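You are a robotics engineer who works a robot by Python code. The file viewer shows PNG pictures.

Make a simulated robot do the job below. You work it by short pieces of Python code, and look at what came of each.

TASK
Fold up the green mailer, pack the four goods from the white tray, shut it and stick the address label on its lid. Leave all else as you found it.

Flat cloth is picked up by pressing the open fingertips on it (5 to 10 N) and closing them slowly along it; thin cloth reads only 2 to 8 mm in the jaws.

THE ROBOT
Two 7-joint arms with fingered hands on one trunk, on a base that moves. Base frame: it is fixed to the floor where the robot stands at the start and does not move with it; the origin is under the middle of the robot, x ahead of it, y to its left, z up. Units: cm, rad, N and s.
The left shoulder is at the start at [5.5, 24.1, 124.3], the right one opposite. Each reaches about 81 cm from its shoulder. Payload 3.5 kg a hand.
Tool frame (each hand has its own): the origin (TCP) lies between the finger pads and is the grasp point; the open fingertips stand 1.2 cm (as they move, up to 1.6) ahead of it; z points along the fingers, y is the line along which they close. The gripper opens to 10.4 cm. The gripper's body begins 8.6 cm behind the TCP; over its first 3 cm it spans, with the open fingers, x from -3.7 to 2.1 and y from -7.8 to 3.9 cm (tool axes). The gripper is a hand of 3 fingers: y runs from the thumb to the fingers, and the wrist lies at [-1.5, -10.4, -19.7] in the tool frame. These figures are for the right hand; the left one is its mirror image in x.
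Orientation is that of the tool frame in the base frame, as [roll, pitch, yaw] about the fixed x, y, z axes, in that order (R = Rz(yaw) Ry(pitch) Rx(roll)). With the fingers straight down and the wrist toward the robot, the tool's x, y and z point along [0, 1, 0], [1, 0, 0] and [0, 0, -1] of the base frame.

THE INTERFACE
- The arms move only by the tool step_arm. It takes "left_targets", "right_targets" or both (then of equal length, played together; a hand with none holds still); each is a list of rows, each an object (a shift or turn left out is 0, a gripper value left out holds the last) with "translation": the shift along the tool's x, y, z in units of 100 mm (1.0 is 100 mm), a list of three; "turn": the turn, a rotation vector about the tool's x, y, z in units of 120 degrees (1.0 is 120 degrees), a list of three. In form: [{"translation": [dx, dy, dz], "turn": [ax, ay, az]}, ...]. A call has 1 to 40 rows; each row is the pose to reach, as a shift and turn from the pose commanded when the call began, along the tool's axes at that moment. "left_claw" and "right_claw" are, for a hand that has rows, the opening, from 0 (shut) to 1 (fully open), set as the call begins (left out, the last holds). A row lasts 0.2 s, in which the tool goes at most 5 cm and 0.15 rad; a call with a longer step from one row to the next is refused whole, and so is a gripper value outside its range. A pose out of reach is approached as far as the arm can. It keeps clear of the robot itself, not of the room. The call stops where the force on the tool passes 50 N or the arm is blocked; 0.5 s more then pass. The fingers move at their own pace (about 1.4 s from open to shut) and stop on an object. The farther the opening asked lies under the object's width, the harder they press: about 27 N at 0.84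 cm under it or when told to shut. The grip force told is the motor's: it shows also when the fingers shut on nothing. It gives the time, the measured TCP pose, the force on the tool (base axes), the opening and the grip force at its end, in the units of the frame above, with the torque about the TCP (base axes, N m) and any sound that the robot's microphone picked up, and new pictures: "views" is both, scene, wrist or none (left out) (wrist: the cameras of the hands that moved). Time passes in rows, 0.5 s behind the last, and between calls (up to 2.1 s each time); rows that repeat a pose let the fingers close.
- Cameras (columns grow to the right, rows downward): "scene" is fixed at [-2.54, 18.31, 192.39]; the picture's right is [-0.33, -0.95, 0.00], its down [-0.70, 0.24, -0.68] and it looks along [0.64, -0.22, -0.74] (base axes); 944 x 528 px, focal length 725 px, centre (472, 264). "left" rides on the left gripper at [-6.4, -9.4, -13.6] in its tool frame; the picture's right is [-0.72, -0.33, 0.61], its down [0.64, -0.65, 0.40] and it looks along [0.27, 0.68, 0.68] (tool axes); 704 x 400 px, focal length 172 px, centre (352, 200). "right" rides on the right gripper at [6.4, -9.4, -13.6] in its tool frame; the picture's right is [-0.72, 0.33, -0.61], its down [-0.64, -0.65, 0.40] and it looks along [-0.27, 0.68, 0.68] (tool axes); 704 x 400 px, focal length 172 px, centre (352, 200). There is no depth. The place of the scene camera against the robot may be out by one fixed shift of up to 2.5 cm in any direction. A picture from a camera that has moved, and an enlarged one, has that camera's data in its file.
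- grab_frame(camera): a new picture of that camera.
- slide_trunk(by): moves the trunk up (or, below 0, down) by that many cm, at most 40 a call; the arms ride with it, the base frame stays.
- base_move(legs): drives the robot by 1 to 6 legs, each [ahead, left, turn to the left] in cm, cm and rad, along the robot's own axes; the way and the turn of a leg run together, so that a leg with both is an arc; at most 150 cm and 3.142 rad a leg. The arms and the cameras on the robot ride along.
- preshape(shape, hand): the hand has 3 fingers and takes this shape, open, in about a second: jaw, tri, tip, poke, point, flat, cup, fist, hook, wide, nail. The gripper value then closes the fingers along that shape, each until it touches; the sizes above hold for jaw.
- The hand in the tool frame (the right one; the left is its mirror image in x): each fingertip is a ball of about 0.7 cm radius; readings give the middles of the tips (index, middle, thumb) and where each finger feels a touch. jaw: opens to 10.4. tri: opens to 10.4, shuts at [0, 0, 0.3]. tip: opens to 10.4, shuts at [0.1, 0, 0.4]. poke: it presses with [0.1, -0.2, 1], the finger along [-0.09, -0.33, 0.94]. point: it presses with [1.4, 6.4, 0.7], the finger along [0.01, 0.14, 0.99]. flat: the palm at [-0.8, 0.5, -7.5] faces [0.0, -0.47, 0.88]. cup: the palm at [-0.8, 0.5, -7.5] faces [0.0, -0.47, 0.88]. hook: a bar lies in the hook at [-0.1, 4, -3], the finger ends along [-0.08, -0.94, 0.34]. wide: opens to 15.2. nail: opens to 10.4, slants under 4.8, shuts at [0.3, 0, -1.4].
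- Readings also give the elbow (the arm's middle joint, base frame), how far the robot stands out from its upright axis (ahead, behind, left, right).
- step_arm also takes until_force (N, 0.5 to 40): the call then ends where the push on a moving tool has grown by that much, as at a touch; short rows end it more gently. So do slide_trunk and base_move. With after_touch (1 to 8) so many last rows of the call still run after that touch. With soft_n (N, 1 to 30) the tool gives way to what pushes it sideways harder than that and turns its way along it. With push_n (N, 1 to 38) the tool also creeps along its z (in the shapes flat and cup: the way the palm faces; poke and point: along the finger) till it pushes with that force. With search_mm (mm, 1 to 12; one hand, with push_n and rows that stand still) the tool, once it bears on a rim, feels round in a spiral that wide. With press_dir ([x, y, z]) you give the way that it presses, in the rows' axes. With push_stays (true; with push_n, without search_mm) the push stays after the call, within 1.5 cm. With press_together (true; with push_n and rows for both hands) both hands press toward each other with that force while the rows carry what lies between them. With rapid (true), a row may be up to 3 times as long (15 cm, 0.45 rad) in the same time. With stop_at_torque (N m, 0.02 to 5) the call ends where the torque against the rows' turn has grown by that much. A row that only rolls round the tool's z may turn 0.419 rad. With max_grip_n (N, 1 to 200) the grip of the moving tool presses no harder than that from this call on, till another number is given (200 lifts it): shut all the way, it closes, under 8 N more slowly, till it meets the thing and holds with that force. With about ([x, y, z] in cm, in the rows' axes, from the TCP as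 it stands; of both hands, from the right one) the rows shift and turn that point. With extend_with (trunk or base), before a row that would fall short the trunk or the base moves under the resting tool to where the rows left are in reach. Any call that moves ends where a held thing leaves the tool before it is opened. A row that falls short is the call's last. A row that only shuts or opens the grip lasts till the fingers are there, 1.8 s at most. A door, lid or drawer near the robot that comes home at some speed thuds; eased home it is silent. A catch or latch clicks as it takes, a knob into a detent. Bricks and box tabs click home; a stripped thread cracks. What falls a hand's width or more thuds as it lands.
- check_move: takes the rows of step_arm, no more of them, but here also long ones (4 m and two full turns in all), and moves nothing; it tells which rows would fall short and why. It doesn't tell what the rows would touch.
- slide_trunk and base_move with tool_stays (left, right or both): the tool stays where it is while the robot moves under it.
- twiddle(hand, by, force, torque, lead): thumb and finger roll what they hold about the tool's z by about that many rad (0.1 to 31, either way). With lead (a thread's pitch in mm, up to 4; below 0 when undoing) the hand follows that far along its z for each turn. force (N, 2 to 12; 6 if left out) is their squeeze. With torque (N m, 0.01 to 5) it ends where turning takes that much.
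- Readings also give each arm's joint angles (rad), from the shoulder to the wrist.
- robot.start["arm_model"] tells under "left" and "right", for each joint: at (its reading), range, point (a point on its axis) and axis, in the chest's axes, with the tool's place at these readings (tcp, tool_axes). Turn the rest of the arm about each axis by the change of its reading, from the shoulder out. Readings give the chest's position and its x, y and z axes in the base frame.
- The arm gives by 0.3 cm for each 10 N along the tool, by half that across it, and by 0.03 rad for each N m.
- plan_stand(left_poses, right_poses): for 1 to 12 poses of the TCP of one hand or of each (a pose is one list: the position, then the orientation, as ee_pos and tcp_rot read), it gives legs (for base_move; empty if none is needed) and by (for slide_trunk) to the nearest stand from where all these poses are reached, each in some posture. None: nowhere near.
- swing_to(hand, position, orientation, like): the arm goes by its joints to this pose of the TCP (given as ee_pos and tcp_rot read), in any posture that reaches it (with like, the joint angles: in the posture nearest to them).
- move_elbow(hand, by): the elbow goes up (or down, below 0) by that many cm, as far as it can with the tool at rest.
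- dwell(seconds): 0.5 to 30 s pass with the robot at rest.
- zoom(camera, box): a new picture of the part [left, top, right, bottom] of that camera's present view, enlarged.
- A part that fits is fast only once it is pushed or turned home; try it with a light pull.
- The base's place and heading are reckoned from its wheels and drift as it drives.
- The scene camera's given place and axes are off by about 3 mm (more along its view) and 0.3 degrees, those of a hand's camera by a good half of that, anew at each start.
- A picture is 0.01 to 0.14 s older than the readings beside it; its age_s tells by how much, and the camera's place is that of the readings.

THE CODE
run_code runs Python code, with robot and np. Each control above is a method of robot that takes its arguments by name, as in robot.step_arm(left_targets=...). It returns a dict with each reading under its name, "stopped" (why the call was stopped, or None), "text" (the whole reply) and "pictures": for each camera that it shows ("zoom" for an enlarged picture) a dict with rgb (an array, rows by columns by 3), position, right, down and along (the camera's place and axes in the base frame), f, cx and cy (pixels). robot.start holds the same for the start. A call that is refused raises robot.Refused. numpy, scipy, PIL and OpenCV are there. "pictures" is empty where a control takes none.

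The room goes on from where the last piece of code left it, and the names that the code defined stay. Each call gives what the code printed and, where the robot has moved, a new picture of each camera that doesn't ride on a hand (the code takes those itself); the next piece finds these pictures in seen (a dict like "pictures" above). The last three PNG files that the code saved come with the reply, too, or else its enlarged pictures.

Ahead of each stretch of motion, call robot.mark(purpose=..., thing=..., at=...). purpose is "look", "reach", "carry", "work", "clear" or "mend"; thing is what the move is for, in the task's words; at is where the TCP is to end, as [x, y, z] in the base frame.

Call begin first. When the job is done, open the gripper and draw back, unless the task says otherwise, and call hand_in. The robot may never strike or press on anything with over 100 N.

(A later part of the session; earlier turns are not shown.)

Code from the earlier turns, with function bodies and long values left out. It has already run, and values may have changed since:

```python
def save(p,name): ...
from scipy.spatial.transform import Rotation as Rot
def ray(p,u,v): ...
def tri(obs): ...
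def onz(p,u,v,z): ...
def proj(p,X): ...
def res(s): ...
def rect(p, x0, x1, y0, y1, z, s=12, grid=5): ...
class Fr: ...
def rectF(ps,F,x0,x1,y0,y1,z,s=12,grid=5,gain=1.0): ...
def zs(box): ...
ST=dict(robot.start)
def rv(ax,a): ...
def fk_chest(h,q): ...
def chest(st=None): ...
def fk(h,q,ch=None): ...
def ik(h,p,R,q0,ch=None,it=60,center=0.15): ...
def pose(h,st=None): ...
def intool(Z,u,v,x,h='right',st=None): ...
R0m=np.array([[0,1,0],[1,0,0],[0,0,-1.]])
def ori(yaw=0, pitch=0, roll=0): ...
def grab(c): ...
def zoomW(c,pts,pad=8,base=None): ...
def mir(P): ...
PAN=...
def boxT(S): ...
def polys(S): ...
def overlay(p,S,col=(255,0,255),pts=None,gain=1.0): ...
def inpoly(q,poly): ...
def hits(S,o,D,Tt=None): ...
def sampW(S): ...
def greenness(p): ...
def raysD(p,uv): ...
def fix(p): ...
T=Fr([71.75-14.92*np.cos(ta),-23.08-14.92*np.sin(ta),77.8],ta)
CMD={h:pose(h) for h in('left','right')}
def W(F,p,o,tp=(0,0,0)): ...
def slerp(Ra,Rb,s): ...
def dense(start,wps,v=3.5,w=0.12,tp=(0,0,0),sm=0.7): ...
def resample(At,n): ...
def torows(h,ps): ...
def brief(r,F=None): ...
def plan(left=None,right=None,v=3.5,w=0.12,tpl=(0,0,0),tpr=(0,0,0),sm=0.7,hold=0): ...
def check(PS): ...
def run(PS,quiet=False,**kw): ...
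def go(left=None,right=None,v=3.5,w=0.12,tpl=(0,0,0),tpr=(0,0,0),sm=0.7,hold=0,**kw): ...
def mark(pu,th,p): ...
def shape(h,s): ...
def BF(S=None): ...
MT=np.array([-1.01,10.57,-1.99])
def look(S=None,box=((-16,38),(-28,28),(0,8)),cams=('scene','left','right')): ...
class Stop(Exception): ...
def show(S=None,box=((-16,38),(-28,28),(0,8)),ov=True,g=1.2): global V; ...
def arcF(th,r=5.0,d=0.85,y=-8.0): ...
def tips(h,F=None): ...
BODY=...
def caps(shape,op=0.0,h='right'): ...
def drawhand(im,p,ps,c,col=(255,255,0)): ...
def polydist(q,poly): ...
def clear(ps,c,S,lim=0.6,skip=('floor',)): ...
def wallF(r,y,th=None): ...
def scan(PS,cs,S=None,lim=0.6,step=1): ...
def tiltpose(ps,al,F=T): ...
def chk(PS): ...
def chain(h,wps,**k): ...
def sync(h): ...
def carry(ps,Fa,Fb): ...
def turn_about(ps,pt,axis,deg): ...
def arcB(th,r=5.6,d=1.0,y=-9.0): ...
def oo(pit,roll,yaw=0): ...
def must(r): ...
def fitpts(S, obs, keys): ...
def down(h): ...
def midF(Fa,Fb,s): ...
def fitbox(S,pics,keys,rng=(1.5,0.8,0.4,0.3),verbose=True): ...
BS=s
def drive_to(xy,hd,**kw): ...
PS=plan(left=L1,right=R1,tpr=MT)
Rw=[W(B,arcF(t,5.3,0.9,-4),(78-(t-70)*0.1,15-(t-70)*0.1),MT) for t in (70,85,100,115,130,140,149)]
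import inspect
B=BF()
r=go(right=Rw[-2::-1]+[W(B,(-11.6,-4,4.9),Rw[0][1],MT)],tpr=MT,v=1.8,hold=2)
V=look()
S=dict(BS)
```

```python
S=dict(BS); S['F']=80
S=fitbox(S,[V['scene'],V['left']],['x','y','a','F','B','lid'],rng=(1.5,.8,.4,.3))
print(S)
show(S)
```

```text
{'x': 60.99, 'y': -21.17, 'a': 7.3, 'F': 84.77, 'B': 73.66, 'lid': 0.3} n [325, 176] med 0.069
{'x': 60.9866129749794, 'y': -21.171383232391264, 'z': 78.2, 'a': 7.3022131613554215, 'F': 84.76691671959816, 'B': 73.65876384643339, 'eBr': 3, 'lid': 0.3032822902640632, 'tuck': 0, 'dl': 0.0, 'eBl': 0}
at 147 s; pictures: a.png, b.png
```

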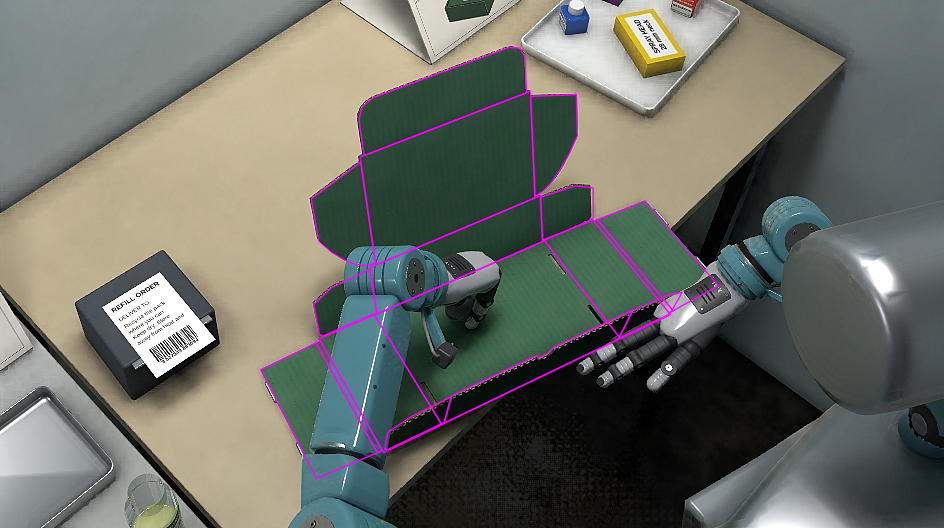

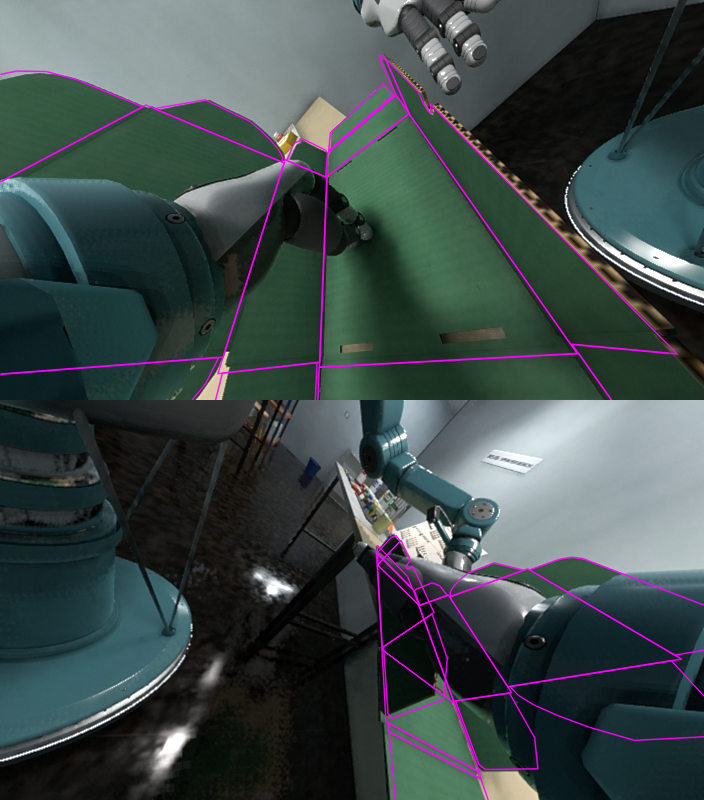

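```python
BS.update(S); B=BF()
for n,v in PAN.items(): print(n,v[0],v[1],v[2],np.round(np.array(v[3]),1).tolist())
print(BODY)
print(R0m)
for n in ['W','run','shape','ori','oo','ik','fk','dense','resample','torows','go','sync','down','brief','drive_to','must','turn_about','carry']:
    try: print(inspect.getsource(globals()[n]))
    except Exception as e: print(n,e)
print(ST['chest position'],ST['chest axes'],ST['robot x, y, heading'])
print(robot.start['arm_model']['right'])
```

```text
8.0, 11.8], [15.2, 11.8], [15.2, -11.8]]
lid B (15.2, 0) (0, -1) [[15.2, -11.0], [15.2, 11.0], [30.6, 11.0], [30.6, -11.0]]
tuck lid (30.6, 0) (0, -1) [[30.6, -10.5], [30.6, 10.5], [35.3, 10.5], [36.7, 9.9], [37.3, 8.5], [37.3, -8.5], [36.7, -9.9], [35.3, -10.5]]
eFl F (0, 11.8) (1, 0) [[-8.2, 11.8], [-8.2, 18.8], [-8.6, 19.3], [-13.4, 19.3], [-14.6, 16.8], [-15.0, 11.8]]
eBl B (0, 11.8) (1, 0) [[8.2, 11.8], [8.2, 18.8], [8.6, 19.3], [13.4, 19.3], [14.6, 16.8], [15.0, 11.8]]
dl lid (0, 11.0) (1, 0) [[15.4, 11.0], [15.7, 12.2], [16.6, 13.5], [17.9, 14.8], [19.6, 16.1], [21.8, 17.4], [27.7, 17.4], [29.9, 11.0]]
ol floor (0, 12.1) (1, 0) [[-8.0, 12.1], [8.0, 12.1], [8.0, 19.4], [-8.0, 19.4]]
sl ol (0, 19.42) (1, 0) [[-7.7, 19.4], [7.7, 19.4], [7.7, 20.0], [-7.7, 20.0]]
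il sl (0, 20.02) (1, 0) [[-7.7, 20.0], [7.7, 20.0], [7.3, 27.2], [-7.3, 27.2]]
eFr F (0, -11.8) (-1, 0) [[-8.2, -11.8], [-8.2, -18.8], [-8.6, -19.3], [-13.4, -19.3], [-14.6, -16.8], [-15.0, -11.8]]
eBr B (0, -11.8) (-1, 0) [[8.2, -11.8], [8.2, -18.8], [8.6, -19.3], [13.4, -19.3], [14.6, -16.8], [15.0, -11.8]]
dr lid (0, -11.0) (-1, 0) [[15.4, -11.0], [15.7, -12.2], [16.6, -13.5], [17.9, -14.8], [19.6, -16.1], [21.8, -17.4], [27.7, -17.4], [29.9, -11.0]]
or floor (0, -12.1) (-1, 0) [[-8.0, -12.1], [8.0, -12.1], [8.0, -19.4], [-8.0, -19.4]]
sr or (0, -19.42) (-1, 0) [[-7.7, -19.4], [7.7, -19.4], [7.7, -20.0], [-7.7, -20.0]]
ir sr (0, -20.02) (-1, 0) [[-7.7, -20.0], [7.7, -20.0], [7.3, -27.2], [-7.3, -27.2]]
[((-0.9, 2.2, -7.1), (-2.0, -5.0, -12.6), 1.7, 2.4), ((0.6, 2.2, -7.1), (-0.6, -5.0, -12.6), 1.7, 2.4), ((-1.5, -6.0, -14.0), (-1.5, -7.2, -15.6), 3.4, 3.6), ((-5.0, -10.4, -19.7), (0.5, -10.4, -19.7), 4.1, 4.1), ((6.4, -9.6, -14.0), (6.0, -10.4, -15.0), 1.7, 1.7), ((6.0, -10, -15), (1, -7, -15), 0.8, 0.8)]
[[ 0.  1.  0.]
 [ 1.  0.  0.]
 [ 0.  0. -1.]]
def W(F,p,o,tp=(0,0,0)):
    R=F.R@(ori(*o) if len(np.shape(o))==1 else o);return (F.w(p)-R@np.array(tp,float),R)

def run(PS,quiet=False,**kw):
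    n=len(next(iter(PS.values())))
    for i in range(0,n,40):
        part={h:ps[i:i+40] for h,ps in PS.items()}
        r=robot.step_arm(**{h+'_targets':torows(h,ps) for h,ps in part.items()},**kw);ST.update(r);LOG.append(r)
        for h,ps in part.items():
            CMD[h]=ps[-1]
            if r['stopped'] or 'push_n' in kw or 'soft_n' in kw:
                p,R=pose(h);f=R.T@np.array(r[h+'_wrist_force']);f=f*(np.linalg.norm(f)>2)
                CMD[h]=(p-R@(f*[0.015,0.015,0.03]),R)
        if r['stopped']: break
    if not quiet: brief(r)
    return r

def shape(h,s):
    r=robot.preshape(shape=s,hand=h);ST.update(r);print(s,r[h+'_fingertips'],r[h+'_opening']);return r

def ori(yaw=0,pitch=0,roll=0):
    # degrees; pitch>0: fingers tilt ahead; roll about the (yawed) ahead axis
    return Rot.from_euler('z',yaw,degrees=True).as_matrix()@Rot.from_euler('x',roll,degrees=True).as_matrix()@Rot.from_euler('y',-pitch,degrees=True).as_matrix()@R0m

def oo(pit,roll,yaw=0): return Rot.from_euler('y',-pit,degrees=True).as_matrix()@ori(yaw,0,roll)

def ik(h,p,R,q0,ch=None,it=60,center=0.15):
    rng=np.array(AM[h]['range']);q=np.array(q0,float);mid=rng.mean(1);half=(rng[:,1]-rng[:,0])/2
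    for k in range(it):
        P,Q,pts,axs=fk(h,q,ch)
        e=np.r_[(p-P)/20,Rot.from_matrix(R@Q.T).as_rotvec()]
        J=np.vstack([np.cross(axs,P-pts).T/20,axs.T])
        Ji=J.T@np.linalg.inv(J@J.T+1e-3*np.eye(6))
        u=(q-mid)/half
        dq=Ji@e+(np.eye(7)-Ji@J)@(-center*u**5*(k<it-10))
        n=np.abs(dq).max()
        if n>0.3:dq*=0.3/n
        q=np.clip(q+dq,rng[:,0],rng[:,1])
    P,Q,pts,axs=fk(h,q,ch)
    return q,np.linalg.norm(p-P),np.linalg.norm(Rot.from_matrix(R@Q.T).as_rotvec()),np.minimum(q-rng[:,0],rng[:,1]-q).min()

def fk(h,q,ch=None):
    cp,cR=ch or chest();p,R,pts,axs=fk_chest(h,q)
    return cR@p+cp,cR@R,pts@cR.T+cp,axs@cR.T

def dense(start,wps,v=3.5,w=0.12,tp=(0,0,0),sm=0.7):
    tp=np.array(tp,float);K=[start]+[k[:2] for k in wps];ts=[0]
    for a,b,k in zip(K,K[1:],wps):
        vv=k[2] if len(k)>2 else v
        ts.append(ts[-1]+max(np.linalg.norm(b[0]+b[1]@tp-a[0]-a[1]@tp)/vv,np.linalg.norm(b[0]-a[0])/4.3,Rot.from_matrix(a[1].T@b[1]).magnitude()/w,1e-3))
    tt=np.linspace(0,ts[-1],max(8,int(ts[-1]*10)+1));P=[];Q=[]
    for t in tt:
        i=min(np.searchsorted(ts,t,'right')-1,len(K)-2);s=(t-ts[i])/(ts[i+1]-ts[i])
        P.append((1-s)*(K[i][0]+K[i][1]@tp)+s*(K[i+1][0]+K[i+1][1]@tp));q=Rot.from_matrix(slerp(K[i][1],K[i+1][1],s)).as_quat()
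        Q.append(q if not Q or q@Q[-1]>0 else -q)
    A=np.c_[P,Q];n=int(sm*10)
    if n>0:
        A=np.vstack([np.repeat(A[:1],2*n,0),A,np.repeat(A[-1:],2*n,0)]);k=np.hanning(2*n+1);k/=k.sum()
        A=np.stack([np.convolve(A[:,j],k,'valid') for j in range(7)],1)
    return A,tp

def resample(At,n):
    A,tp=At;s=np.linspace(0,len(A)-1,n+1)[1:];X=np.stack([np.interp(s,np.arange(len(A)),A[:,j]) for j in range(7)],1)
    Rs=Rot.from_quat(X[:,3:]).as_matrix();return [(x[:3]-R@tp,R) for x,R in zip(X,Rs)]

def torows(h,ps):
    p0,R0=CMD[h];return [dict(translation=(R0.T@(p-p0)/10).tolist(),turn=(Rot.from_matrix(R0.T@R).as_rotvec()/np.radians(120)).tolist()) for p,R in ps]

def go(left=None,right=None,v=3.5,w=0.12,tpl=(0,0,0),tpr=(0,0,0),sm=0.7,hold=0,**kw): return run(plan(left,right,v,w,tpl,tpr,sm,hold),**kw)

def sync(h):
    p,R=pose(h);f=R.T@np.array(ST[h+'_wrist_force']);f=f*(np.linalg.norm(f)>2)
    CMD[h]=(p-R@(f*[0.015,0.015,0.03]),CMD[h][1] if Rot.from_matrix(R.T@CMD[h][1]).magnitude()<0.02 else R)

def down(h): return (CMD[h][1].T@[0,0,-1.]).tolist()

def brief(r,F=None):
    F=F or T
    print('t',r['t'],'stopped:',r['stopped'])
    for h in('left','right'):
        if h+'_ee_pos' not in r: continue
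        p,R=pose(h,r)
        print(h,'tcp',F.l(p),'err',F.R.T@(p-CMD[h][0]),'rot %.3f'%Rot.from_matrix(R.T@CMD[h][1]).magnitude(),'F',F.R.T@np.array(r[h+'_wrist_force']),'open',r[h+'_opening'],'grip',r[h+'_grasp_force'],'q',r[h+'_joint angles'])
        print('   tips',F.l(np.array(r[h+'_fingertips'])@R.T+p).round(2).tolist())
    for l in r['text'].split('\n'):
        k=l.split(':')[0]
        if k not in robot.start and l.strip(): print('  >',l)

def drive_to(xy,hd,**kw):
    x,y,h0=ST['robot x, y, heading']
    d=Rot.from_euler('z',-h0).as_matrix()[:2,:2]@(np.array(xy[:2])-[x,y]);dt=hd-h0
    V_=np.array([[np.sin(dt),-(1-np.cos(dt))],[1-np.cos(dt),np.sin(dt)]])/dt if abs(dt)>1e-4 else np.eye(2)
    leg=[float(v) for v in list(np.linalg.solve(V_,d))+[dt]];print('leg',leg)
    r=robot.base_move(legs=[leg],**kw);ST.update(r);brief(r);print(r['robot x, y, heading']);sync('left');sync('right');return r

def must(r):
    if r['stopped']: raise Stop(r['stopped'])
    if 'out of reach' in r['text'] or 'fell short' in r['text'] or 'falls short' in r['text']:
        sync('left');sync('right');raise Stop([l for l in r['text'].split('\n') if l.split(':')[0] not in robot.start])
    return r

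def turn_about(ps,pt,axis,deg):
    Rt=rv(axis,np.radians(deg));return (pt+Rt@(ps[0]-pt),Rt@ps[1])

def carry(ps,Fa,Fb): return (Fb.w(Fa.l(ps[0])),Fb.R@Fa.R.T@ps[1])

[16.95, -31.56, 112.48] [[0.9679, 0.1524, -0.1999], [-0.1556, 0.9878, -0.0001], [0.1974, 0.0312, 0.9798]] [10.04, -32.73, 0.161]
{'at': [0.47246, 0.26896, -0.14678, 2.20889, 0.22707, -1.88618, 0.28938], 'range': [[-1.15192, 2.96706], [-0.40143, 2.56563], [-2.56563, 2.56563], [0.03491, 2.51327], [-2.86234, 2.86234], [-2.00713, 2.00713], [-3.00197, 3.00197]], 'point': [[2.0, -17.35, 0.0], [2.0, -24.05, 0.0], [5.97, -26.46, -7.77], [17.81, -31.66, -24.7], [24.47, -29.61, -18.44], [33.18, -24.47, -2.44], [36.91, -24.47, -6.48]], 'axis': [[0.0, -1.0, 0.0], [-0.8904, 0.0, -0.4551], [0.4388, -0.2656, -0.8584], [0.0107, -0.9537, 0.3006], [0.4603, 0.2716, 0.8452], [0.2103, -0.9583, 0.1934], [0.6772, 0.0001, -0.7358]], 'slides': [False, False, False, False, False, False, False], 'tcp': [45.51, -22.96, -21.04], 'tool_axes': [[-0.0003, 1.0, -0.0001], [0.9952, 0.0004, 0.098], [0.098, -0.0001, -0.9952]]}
at 147 s; pictures: none, as the robot has not moved
```

```python
cr=caps('jaw',0,'right'); cl=caps('jaw',0,'left')
BK=np.array([0,0.3,0.4])
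def touch(S,panel,xy,R,c,tp=BK,side=-1,gap=0.0):
    """hand (world rot R) with tool point over panel point xy (flat blank coords), backed off along the normal on 'side' (-1: outside) until it just touches"""
    Rp,t=boxT(S)[panel]; n=Rp[:,2]*side; p0=Rp@np.array([*xy,0.])+t-R@tp
    for d in np.arange(8,-1,-0.03):
        P=((c[0]@R.T+p0+n*d)-t)@Rp
        dd=polydist(P,PAN[panel][3])-c[1]-0.08
        if dd.min()<=gap: break
    i=dd.argmin()
    return (p0+n*d,R),(round(d,2),int(c[2][i]),P[i,:2].round(1).tolist())
def wallR(S,w):  # tilt of wall from upright as a rotation in world
    F=BF(S); t=(90-S[w])*(1 if w=='B' else -1)
    return F.R@Rot.from_euler('y',t,degrees=True).as_matrix()
def ear_arc(S,ear,ths,yaws,pit,c,r=5.8,h=2.3,roll=0,verbose=True):
    out=[];w=ear[1];sx=1 if w=='B' else -1;sy=1 if ear[2]=='l' else -1
    for k,(th,yw) in enumerate(zip(ths,yaws)):
        S2=dict(S);S2[ear]=th
        pt=pit[k] if np.ndim(pit) else pit; ro=roll[k] if np.ndim(roll) else roll
        R=wallR(S,w)@ori(yw,pt,ro)
        ps,info=touch(S2,ear,(sx*(7.95+h),sy*(11.8+r)),R,c)
        out.append(ps)
        if verbose: print(ear,round(th),round(yw),BF(S).l(ps[0]).round(1),info,clear(ps,c,S2,0.8,skip=(ear,)))
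    return out
ths=np.array([-8,15,40,65,90,115,135.])
AF=ear_arc(BS,'eFr',ths,np.interp(ths,[-8,135],[65,110]),42,cr)
S1=dict(BS);S1['eFr']=80
AB=ear_arc(S1,'eBr',ths,np.interp(ths,[-8,135],[115,75]),42,cr)
def qpath(h,ps,q0=None):
    q=np.array(ST[h+'_joint angles']) if q0 is None else q0
    for p,R in ps:
        q,ep,er,m=ik(h,p,R,q); print('  ',q.round(2),round(ep,2),round(er,3),round(m,2),'wristT',T.l(p+R@[-1.5 if h=='right' else 1.5,-10.4,-19.7]).round(0))
    return q
qpath('right',AF+AB)
```

```text
eFr -8 65 [-11.2 -17.7   2.2] (np.float64(2.03), 8, [-14.0, -18.2]) {}
eFr 15 72 [ -8.7 -18.4   2.5] (np.float64(1.91), 9, [-10.5, -17.9]) {}
eFr 40 80 [ -5.9 -17.9   2.7] (np.float64(1.79), 9, [-10.5, -18.2]) {}
eFr 65 88 [ -3.6 -16.1   2.9] (np.float64(1.55), 9, [-10.5, -18.5]) {}
eFr 90 96 [ -2.3 -13.5   3.1] (np.float64(1.25), 9, [-10.5, -18.7]) {}
eFr 115 104 [ -2.3 -11.    3.1] (np.float64(1.25), 7, [-10.5, -17.1]) {}
eFr 135 110 [-3.  -9.1  3. ] (np.float64(1.37), 7, [-10.5, -17.2]) {}
eBr -8 115 [ 11.  -17.8   1.7] (np.float64(1.52), 6, [14.0, -18.1]) {'table': (0.2, 12)}
eBr 15 109 [  8.7 -18.3   2.4] (np.float64(1.49), 7, [10.5, -17.7]) {'or': (0.8, 12)}
eBr 40 102 [  6.2 -17.7   3.1] (np.float64(1.46), 7, [10.5, -17.9]) {}
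eBr 65 95 [  4.2 -16.    3.7] (np.float64(1.34), 7, [10.5, -18.0]) {}
eBr 90 88 [  3.  -13.5   4.1] (np.float64(1.16), 7, [10.5, -18.2]) {}
eBr 115 81 [  2.9 -11.1   4.1] (np.float64(1.43), 9, [10.5, -16.6]) {}
eBr 135 75 [ 3.5 -9.3  3.9] (np.float64(1.64), 9, [10.5, -16.8]) {}
   [-0.08  0.41  0.05  2.06  1.68 -1.   -1.33] 0.0 0.0 0.46 wristT [-24. -24.   9.]
   [ 0.1   0.46  0.01  1.9   1.76 -1.13 -1.36] 0.0 0.0 0.61 wristT [-19. -27.  10.]
   [ 0.3   0.49 -0.09  1.71  1.82 -1.25 -1.41] 0.0 0.0 0.76 wristT [-14. -28.  10.]
   [ 0.51  0.48 -0.23  1.52  1.87 -1.34 -1.46] 0.0 0.0 0.67 wristT [ -8. -28.  11.]
   [ 0.68  0.44 -0.38  1.34  1.9  -1.42 -1.53] 0.0 0.0 0.59 wristT [ -4. -27.  11.]
   [ 0.82  0.39 -0.51  1.2   1.94 -1.49 -1.59] 0.0 0.0 0.52 wristT [  0. -24.  11.]
   [ 0.9   0.35 -0.61  1.11  1.97 -1.54 -1.64] 0.0 0.0 0.47 wristT [  2. -22.  11.]
   [ 1.4   0.19 -0.6   0.03  1.9  -2.01 -1.78] 11.36 0.125 0.0 wristT [ 17. -35.   6.]
   [ 1.38  0.21 -0.5   0.03  1.83 -1.97 -1.77] 8.16 0.062 0.0 wristT [ 13. -35.   8.]
   [ 1.34  0.2  -0.42  0.03  1.77 -1.87 -1.76] 3.71 0.025 0.0 wristT [  8. -34.   9.]
   [ 2.97 -0.4  -0.65  0.03  1.43 -1.97 -3.  ] 70.0 2.887 0.0 wristT [  4. -32.  10.]
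   [ 2.97 -0.4  -0.6   0.03  1.49 -1.99 -3.  ] 69.11 2.94 0.0 wristT [  1. -28.  11.]
   [ 2.97 -0.4  -0.56  0.03  1.53 -2.   -3.  ] 68.99 3.002 0.0 wristT [ -0. -25.  12.]
   [ 2.97 -0.4  -0.53  0.03  1.55 -2.   -3.  ] 69.27 3.053 0.0 wristT [ -1. -23.  12.]
at 147 s; pictures: none, as the robot has not moved
```

```python
for y0,y1,pit,r_ in[(70,85,35,5.8),(65,85,25,6.3),(75,85,30,6.0)]:
    print(y0,y1,pit)
    AB=ear_arc(S1,'eBr',ths,np.interp(ths,[-8,65,135],[y0,y1,y1]),np.interp(ths,[-8,65,135],[pit,42,42]),cr,r=r_)
    qpath('right',AB,np.array([0.9,0.35,-0.61,1.11,1.97,-1.54,-1.64]))
print(ST['stands out'])
```

```text
70 85 35
eBr -8 70 [ 11.1 -17.7   1.8] (np.float64(1.94), 12, [10.4, -19.9]) {'table': (0.4, 12)}
eBr 15 75 [  8.6 -18.3   2.5] (np.float64(1.61), 6, [14.0, -17.6]) {}
eBr 40 80 [  6.1 -17.7   3.2] (np.float64(1.49), 7, [10.5, -17.6]) {}
eBr 65 85 [  4.1 -16.    3.8] (np.float64(1.4), 7, [10.5, -18.0]) {}
eBr 90 85 [  3.  -13.5   4.1] (np.float64(1.19), 7, [10.5, -18.2]) {}
eBr 115 85 [  2.9 -11.2   4.1] (np.float64(1.49), 9, [10.5, -16.7]) {}
eBr 135 85 [ 3.4 -9.5  4. ] (np.float64(1.79), 9, [10.5, -17.0]) {}
   [ 1.04  0.35 -0.43  0.77  1.71 -1.27 -1.2 ] 0.0 0.0 0.74 wristT [  3. -32.  13.]
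   [ 0.97  0.37 -0.36  0.87  1.74 -1.36 -1.21] 0.0 0.0 0.65 wristT [  2. -32.  13.]
   [ 0.91  0.38 -0.34  0.94  1.8  -1.42 -1.23] 0.0 0.0 0.59 wristT [  1. -32.  12.]
   [ 0.89  0.37 -0.34  0.97  1.86 -1.46 -1.25] 0.0 0.0 0.55 wristT [  1. -31.  11.]
   [ 0.84  0.35 -0.36  1.09  1.84 -1.4  -1.19] 0.0 0.0 0.61 wristT [  0. -28.  12.]
   [ 0.83  0.32 -0.38  1.11  1.82 -1.35 -1.16] 0.0 0.0 0.65 wristT [  1. -26.  12.]
   [ 0.86  0.28 -0.4   1.08  1.8  -1.33 -1.17] 0.0 0.0 0.67 wristT [  2. -24.  11.]
65 85 25
eBr -8 65 [ 11.1 -18.2   1.9] (np.float64(1.85), 12, [10.6, -19.9]) {'table': (0.6, 12)}
eBr 15 71 [  8.4 -18.7   2.6] (np.float64(1.58), 6, [14.0, -17.6]) {}
eBr 40 78 [  5.8 -18.1   3.3] (np.float64(1.58), 6, [14.0, -18.3]) {}
eBr 65 85 [  3.7 -16.2   3.9] (np.float64(1.4), 7, [10.5, -18.5]) {}
eBr 90 85 [  2.5 -13.5   4.2] (np.float64(1.19), 7, [10.5, -18.7]) {}
eBr 115 85 [  2.5 -11.    4.2] (np.float64(1.49), 9, [10.5, -17.2]) {}
eBr 135 85 [ 3.1 -9.1  4.1] (np.float64(1.79), 9, [10.5, -17.5]) {}
   [ 1.08  0.42 -0.61  0.92  1.63 -1.2  -0.95] 0.0 0.0 0.81 wristT [  4. -30.  16.]
   [ 0.98  0.44 -0.49  1.    1.7  -1.28 -1.05] 0.0 0.0 0.72 wristT [  2. -31.  15.]
   [ 0.91  0.43 -0.4   1.02  1.79 -1.37 -1.15] 0.0 0.0 0.63 wristT [  0. -32.  13.]
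   [ 0.87  0.38 -0.35  1.    1.87 -1.45 -1.24] 0.0 0.0 0.55 wristT [  0. -31.  11.]
   [ 0.82  0.37 -0.36  1.13  1.84 -1.39 -1.17] 0.0 0.0 0.62 wristT [ -0. -28.  12.]
   [ 0.82  0.33 -0.38  1.15  1.82 -1.34 -1.15] 0.0 0.0 0.66 wristT [  1. -26.  12.]
   [ 0.84  0.29 -0.4   1.11  1.8  -1.32 -1.15] 0.0 0.0 0.69 wristT [  2. -24.  12.]
75 85 30
eBr -8 75 [ 10.9 -18.    1.9] (np.float64(1.61), 12, [10.4, -19.8]) {'table': (0.5, 12)}
eBr 15 78 [  8.6 -18.5   2.5] (np.float64(1.64), 6, [14.0, -17.6]) {}
eBr 40 82 [  6.  -17.9   3.2] (np.float64(1.52), 7, [13.3, -18.1]) {}
eBr 65 85 [  3.9 -16.1   3.8] (np.float64(1.4), 7, [10.5, -18.2]) {}
eBr 90 85 [  2.8 -13.5   4.1] (np.float64(1.19), 7, [10.5, -18.4]) {}
eBr 115 85 [  2.8 -11.1   4.1] (np.float64(1.49), 9, [10.5, -16.9]) {}
eBr 135 85 [ 3.3 -9.3  4. ] (np.float64(1.79), 9, [10.5, -17.2]) {}
   [ 1.18  0.3  -0.5   0.56  1.71 -1.38 -1.3 ] 0.0 0.0 0.52 wristT [  6. -32.  14.]
   [ 1.06  0.36 -0.43  0.74  1.74 -1.43 -1.27] 0.0 0.0 0.58 wristT [  3. -33.  13.]
   [ 0.95  0.39 -0.38  0.89  1.81 -1.45 -1.25] 0.0 0.0 0.56 wristT [  1. -32.  12.]
   [ 0.88  0.37 -0.35  0.98  1.86 -1.46 -1.25] 0.0 0.0 0.55 wristT [  1. -31.  11.]
   [ 0.83  0.36 -0.36  1.1   1.84 -1.39 -1.18] 0.0 0.0 0.62 wristT [  0. -28.  12.]
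   [ 0.83  0.32 -0.38  1.13  1.82 -1.35 -1.16] 0.0 0.0 0.66 wristT [  1. -26.  12.]
   [ 0.85  0.29 -0.4   1.09  1.8  -1.33 -1.16] 0.0 0.0 0.68 wristT [  2. -24.  11.]
[58.7, 24.0, 42.9, 43.7]
at 147 s; pictures: none, as the robot has not moved
```

```python
print(clear(CMD['right'],caps('jaw',10.4),BS,2.0), B.l(CMD['right'][0]))
ths=np.array([-10,15,40,65,90,115,128,139.])
AF=ear_arc(BS,'eFr',ths,np.interp(ths,[-8,135],[68,108]),42,cr,h=2.4,verbose=False)
pre=(AF[0][0]+B.R@[-1.5,-0.3,0.3],AF[0][1])
PS=plan(right=[pre+(3.0,)],v=3)
for i,ps in enumerate(PS['right']): print(i,B.l(ps[0]).round(1),clear(ps,caps('jaw',max(0,10.4*(1-i/7))),BS,1.5))
print(chk(PS))
print(chk(chain('right',[pre]+AF)))
```

```text
{} [-13.37 -13.49   0.24]
0 [-13.3 -13.7   0.4] {}
1 [-13.3 -14.5   0.8] {}
2 [-13.2 -15.3   1.2] {}
3 [-13.1 -16.1   1.7] {}
4 [-13.  -16.9   2.1] {}
5 [-12.9 -17.7   2.5] {}
6 [-12.9 -17.9   2.6] {}
every row is in reach
every row is in reach
at 147 s; pictures: scene
```

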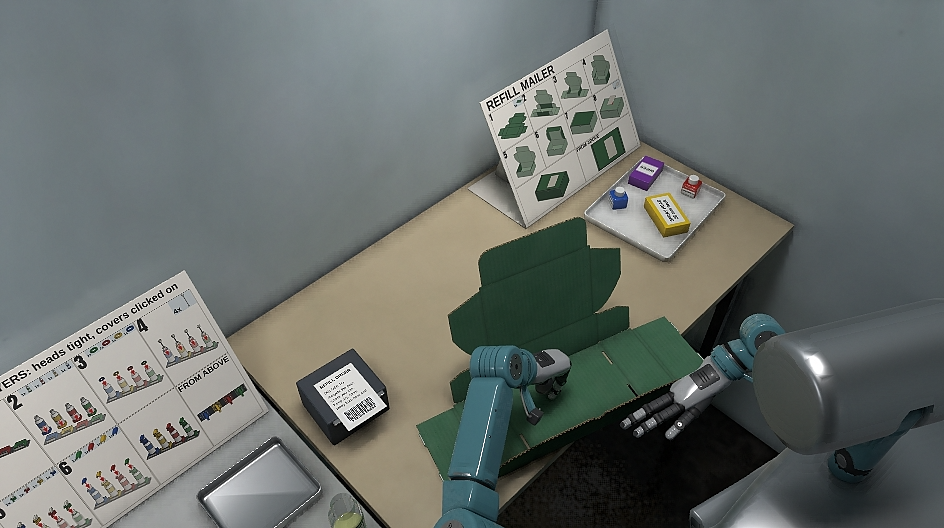

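```python
mark('reach','front right ear of the mailer',pre[0])
shape('right','jaw')
r=run(PS,right_claw=0,quiet=True); must(r)
mark('work','front right ear of the mailer',AF[3][0])
r=go(right=AF[:4],v=1.5); must(r)
S=dict(BS);S['eFr']=65
show(S)
```

```text
jaw [[0.72, 6.16, 0.14], [-1.08, 6.26, 0.41], [1.05, -5.23, 0.41]] 9.79
t 152.2 stopped: None
left tcp [9.03 8.13 1.26] err [0.62 0.2  0.94] rot 0.017 F [10.18  3.06 30.8 ] open 0.01 grip 27.0 q [1.018, 0.447, -0.86, 1.487, 1.307, -1.152, -0.679]
   tips [[8.53, 8.66, 1.13], [10.33, 8.05, 1.17], [9.24, 7.83, 1.36]]
right tcp [-2.4  -8.43  3.22] err [-0.1  -0.25  0.19] rot 0.006 F [-13.52  -6.05   7.3 ] open 0.01 grip 26.9 q [0.496, 0.401, -0.127, 1.52, 1.777, -1.438, -1.44]
   tips [[-2.7, -7.78, 3.08], [-1.69, -9.5, 2.98], [-2.54, -8.58, 2.86]]
  > left_still pressing with: 30
  > left_touch: [-, [0.9, 0.03, 0.45], -]
  > right_touch: [-, [-1.0, -0.55, -0.02], -]
  > right joints allow a turn about the tool's z of: [2.618, -2.094]
at 152 s; pictures: scene, a.png, b.png
```

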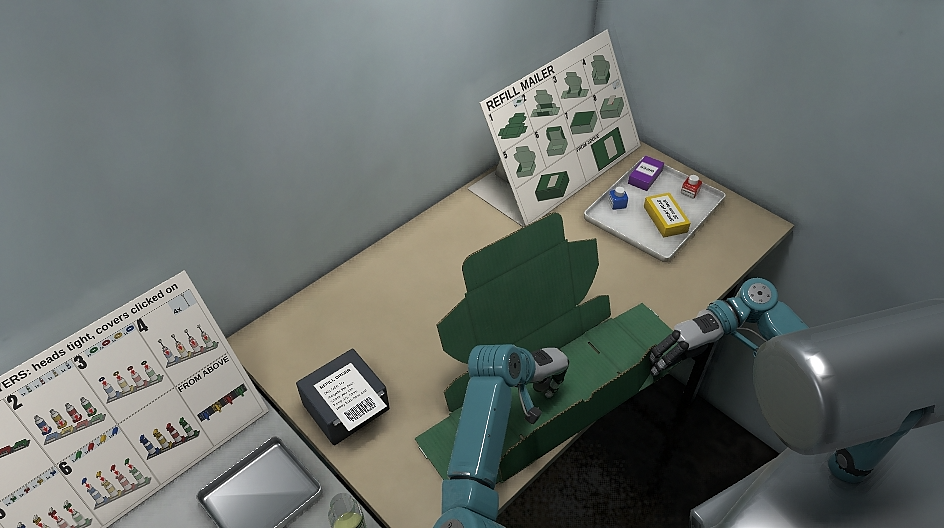

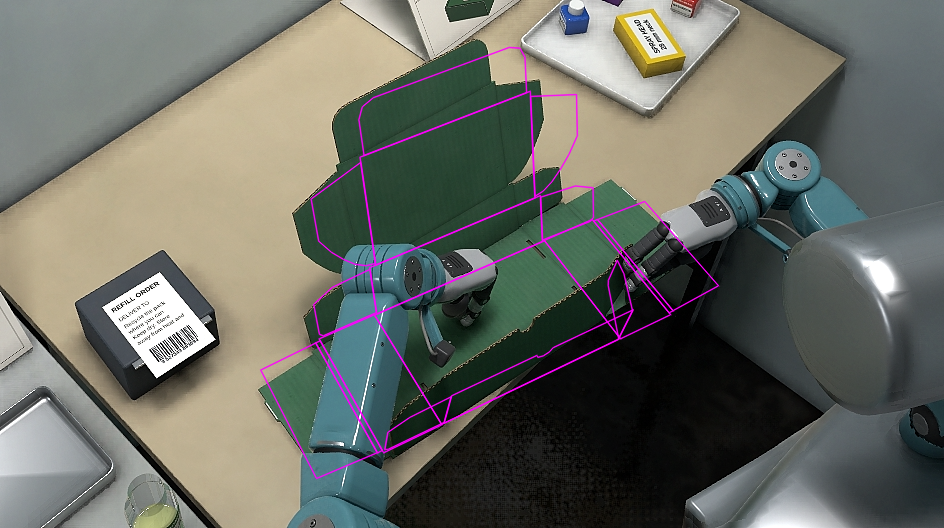

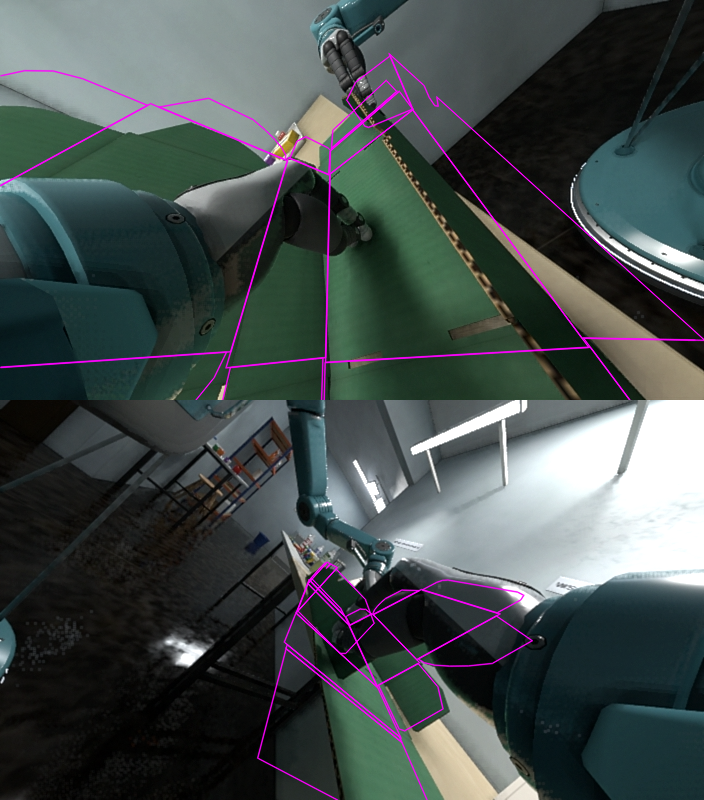

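```python
V=look()
S=dict(BS);S.update(a=16,x=BS['x']+1.5,y=BS['y']+0.3,F=110,eFr=15,eBr=0)
S=fitbox(S,[V['scene'],V['left']],['x','y','a','F','B','lid'],rng=(3,2,1.5,.8,.4,.3))
show(S)
z=zoomW('scene',BF(S).w([[x,y,z] for x in(-12,4) for y in(-26,-6) for z in(0,8)]))
save(z['rgb'],'c.png') if False else None
from PIL import Image
Image.fromarray(np.clip(z['rgb'].astype(float)*1.8,0,255).astype('uint8')).save('c.png')
```

```text
{'x': 62.34, 'y': -20.41, 'a': 14.94, 'F': 105.81, 'B': 72.84, 'lid': 0.5} n [330, 223] med 0.076
at 152 s; pictures: a.png, b.png, c.png
```

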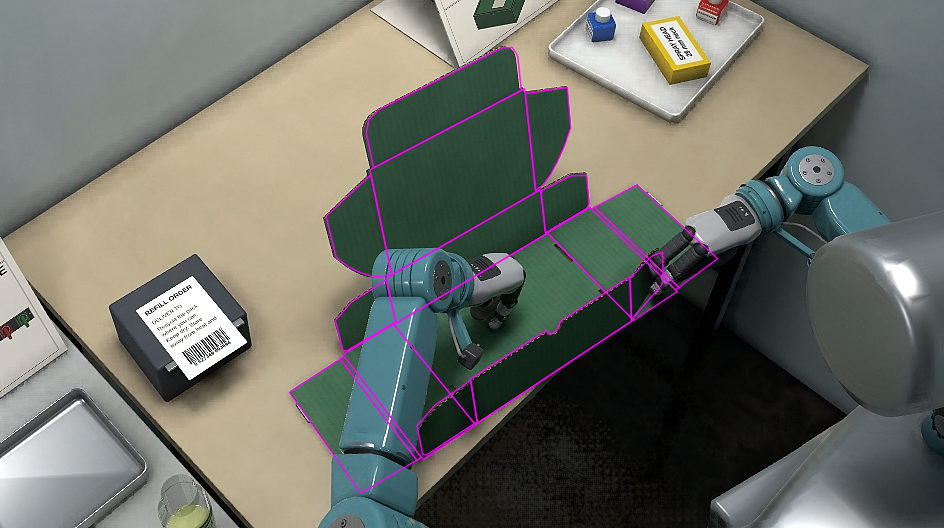

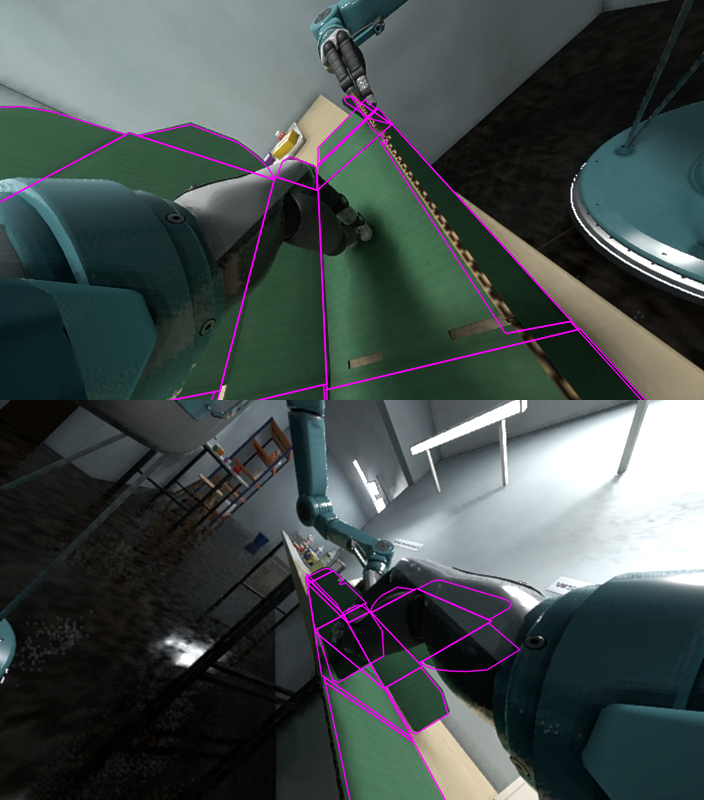

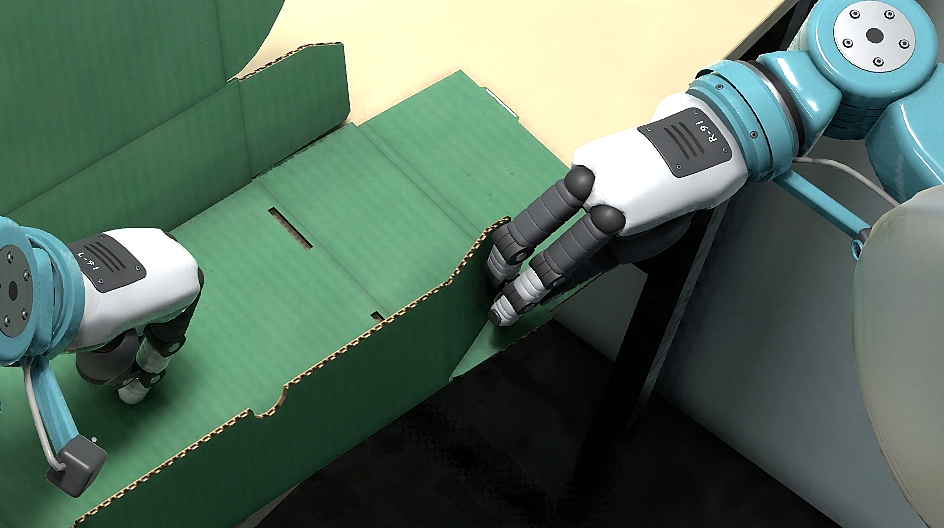

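```python
Sj=dict(S); BS.update({k:S[k] for k in('x','y','a','B','lid')}); BS['eFr']=12; BS['eBr']=0; B=BF()
print('centre T',T.l(B.o),[T.l(B.w([x,y,0])).round(1) for x,y in[(-8,-27.2),(-8,-19.4),(-8,-12),(-8,0),(0,-27)]])
print('right',B.l(CMD['right'][0]),tips('right',B),'left',tips('left',B))
def pinch_pose(S,ear,th,r=5.2,h=4.4,dyaw=0,pit=0):
    S2=dict(S);S2[ear]=th;Rp,t=boxT(S2)[ear];w=ear[1];sx=1 if w=='B' else -1;sy=1 if ear[2]=='l' else -1
    p=Rp@np.array([sx*(7.95+h),sy*(11.8+r),0])+t
    R=wallR(S,w)@ori(-sy*th+dyaw,pit,0)
    return (p,R),S2
PP=[]
for th in[12,35,60,85,110,135]:
    ps,S2=pinch_pose(BS,'eFr',th);PP.append(ps);print(th,B.l(ps[0]).round(1),clear(ps,cr,S2,1.0,skip=('eFr',)))
qpath('right',PP)
p0,R0=CMD['right']
w1=(p0+B.R@[-3.5,-1.2,0.8],R0,1.5); w2=(B.w([-11.5,-18.5,7.5]),slerp(R0,PP[0][1],0.35)); hov=(PP[0][0]+[0,0,5.2],PP[0][1])
PS=plan(right=[w1,w2,hov],v=3)
for i,ps in enumerate(PS['right']): print(i,B.l(ps[0]).round(1),clear(ps,caps('jaw',min(4.2,i*1.4)),BS,1.0))
print(chk(PS)); print(chk(chain('right',[w1,w2,hov]+PP)))
for bb in(80,85,88,90):
    S2=dict(BS);S2['B']=bb;print(bb,clear(pose('left'),cl,S2,2))
```

```text
centre T [7.45 6.32 0.  ] [array([ -4.9, -19.2,   0. ]), array([ -3.6, -11.5,   0. ]), array([-2.4, -4.2,  0. ]), array([-0.4,  7.6,  0. ]), array([  3. , -20.3,   0. ])]
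right [ -7.22 -15.91   3.03] [[ -7.68 -15.59   3.08]
 [ -6.41 -17.12   2.98]
 [ -7.4  -16.35   2.86]] left [[0.67 2.48 1.13]
 [2.55 2.18 1.17]
 [1.52 1.78 1.36]]
12 [ -7.3 -16.9   4.6] {}
35 [ -5.4 -16.1   4.8] {}
60 [ -3.9 -14.4   4.9] {}
85 [ -3.2 -12.3   5. ] {}
110 [ -3.5 -10.    5. ] {}
135 [-4.7 -8.1  4.8] {'F': (0.4, 6)}
   [ 0.56  0.47 -0.56  2.24  0.33 -1.55  0.48] 0.0 0.0 0.27 wristT [-15. -11.  23.]
   [ 0.81  0.69 -0.77  2.09  0.74 -1.26  0.25] 0.0 0.0 0.42 wristT [-11. -14.  24.]
   [ 1.05  0.7  -0.95  1.87  1.16 -1.12 -0.25] 0.0 0.0 0.64 wristT [ -6. -16.  24.]
   [ 1.22  0.6  -1.08  1.63  1.5  -1.19 -0.77] 0.0 0.0 0.82 wristT [ -1. -15.  25.]
   [ 1.36  0.45 -1.21  1.4   1.71 -1.35 -1.22] 0.0 0.0 0.65 wristT [  4. -13.  25.]
   [ 1.47  0.3  -1.37  1.22  1.85 -1.52 -1.6 ] 0.0 0.0 0.49 wristT [ 7. -8. 25.]
0 [ -7.6 -16.    3.1] {'eFr': (-0.4, 12)}
1 [ -8.9 -16.5   3.4] {'eFr': (-0.7, 9)}
2 [-10.2 -16.9   3.7] {'eFr': (0.5, 9)}
3 [-10.8 -17.3   4.4] {'eFr': (0.7, 9)}
4 [-11.  -17.7   5.3] {'eFr': (0.6, 9)}
5 [-11.2 -18.    6.2] {'eFr': (0.7, 9)}
6 [-11.4 -18.3   7. ] {}
7 [-11.2 -18.4   7.6] {}
8 [-10.7 -18.2   7.9] {}
9 [-10.1 -18.    8.2] {}
10 [ -9.6 -17.8   8.5] {}
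11 [ -9.1 -17.6   8.8] {}
12 [ -8.5 -17.4   9.1] {}
13 [ -8.  -17.2   9.4] {}
14 [ -7.4 -16.9   9.7] {}
15 [ -7.3 -16.9   9.8] {}
every row is in reach
every row is in reach
80 {'table': (0.1, 12)}
85 {'dl': (0.9, 3), 'table': (0.1, 12)}
88 {'lid': (1.6, 3), 'dl': (-0.1, 3), 'table': (0.1, 12)}
90 {'lid': (1.1, 3), 'dl': (-0.8, 3), 'table': (0.1, 12)}
at 152 s; pictures: scene
```

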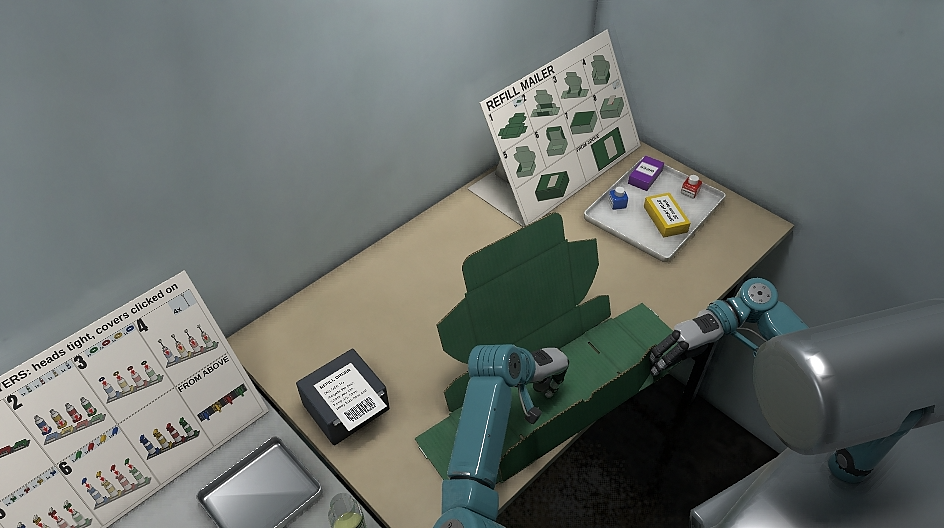

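```python
w1=(p0+B.R@[-4.2,-1.2,0.8],R0,1.6); w2=(B.w([-11.9,-18.3,8.0]),slerp(R0,PP[0][1],0.35))
PS=plan(right=[w1,w2,hov],v=3)
mark('mend','front right ear of the mailer',hov[0])
r=run(PS,right_claw=0.36); must(r)
V=look()
S=fitbox(BS,[V['scene'],V['left']],['x','y','a','F','B','lid'],rng=(1.5,.8,.4,.3))
S=fitbox(S,[V['scene'],V['right']],['eFr'],rng=(1.5,.8,.4,.3))
show(S)
```

```text
t 155.9 stopped: None
left tcp [8.85 8.11 1.14] err [0.45 0.19 0.82] rot 0.012 F [ 8.14  3.88 29.3 ] open 0.01 grip 27.0 q [1.016, 0.447, -0.862, 1.491, 1.307, -1.154, -0.679]
   tips [[8.36, 8.64, 1.01], [10.15, 8.03, 1.04], [9.07, 7.81, 1.24]]
right tcp [-2.37 -9.08  9.68] err [ 0.14  0.05 -0.13] rot 0.005 F [0.56 0.51 0.2 ] open 3.65 grip 0.0 q [0.618, 0.309, -0.417, 2.297, 0.325, -1.787, 0.335]
   tips [[0.23, -8.4, 9.49], [0.3, -10.08, 9.5], [-5.05, -9.25, 9.14]]
  > left_still pressing with: 30
  > left_touch: [-, [0.92, -0.05, 0.43], -]
  > right joints allow a turn about the tool's z of: [0.524, -4.014]
{'x': 62.26, 'y': -20.42, 'a': 14.92, 'F': 85.59, 'B': 73.34, 'lid': -0.05} n [339, 135] med 0.063
{'eFr': -4.01} n [347, 208] med 0.102
at 156 s; pictures: scene, a.png, b.png
```

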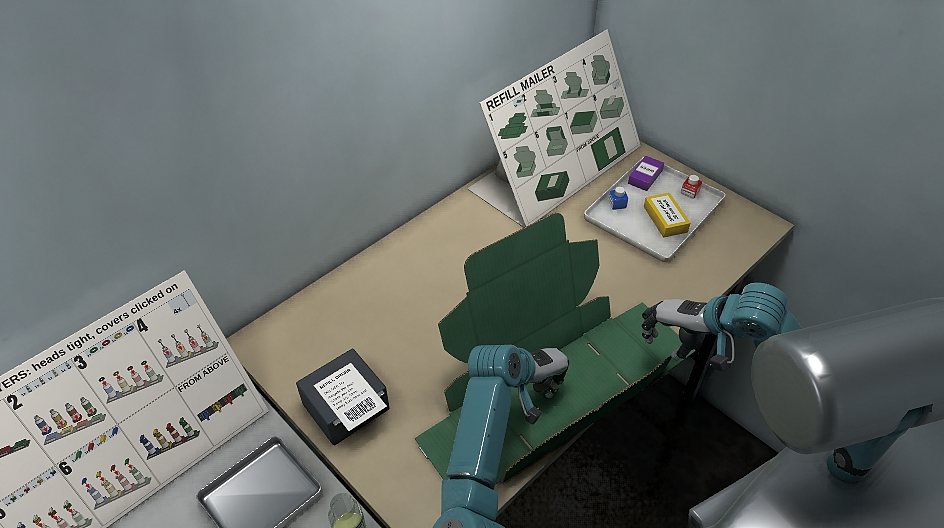

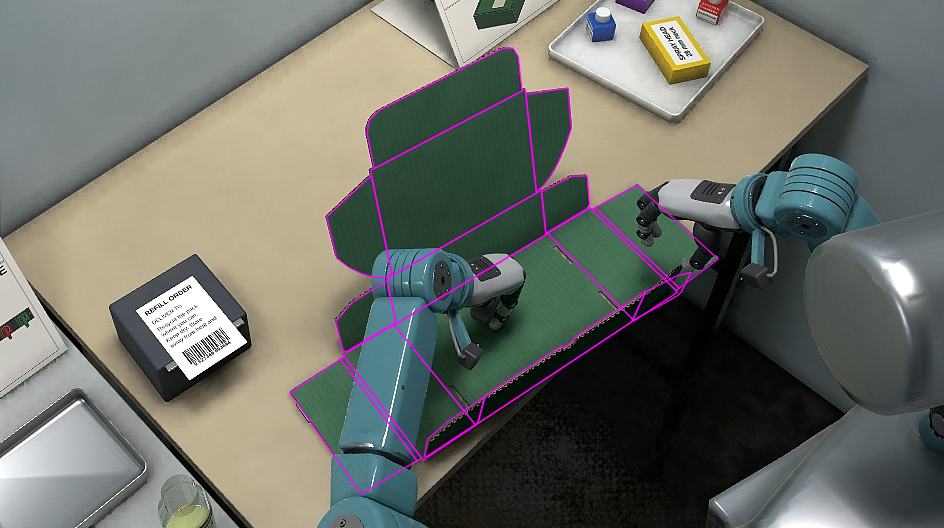

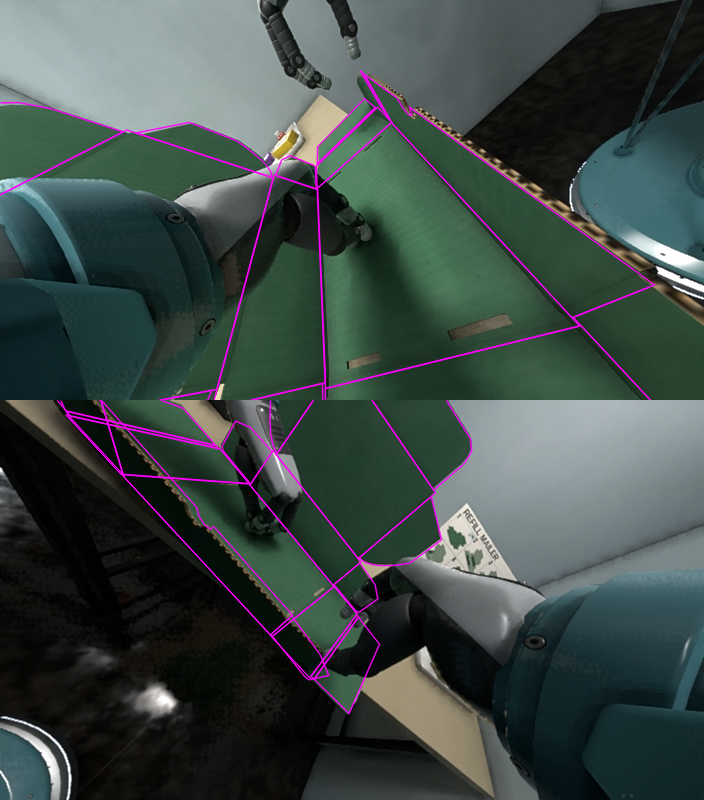

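```python
BS.update({k:S[k] for k in('x','y','a','F','B','lid')});B=BF()
def zview(cam,S,box,name,g=1.8,ov=True,pan=None):
    z=zoomW(cam,BF(S).w([[x,y,z] for x in box[0] for y in box[1] for z in box[2]]))
    im=np.ascontiguousarray(np.clip(z['rgb'].astype(float)*g,0,255).astype('uint8'))
    if ov:
        import cv2
        for n,P in polys(S).items():
            if pan and n not in pan: continue
            for a,b in zip(P,np.roll(P,-1,0)):
                Q=a+np.linspace(0,1,30)[:,None]*(b-a);Q=Q[(Q-z['position'])@z['along']>1]
                if len(Q)<2: continue
                uv=np.array([proj(z,q) for q in Q])[:,:2]
                for u in uv[::2]:
                    if np.abs(u).max()<5000: cv2.circle(im,(int(round(u[0])),int(round(u[1]))),1,(255,0,255),-1)
    Image.fromarray(im).save(name);return z
S=dict(BS);S['eFr']=8
z1=zview('scene',S,((-11,-3),(-22,-8),(0,8)),'a.png',pan=('F','eFr','or'))
z2=zview('left',S,((-11,-3),(-22,-8),(0,8)),'b.png',pan=('F','eFr','or'))
z3=zview('right',S,((-11,-3),(-22,-8),(0,8)),'c.png',pan=('F','eFr','or'))
```

```text
at 156 s; pictures: a.png, b.png, c.png
```

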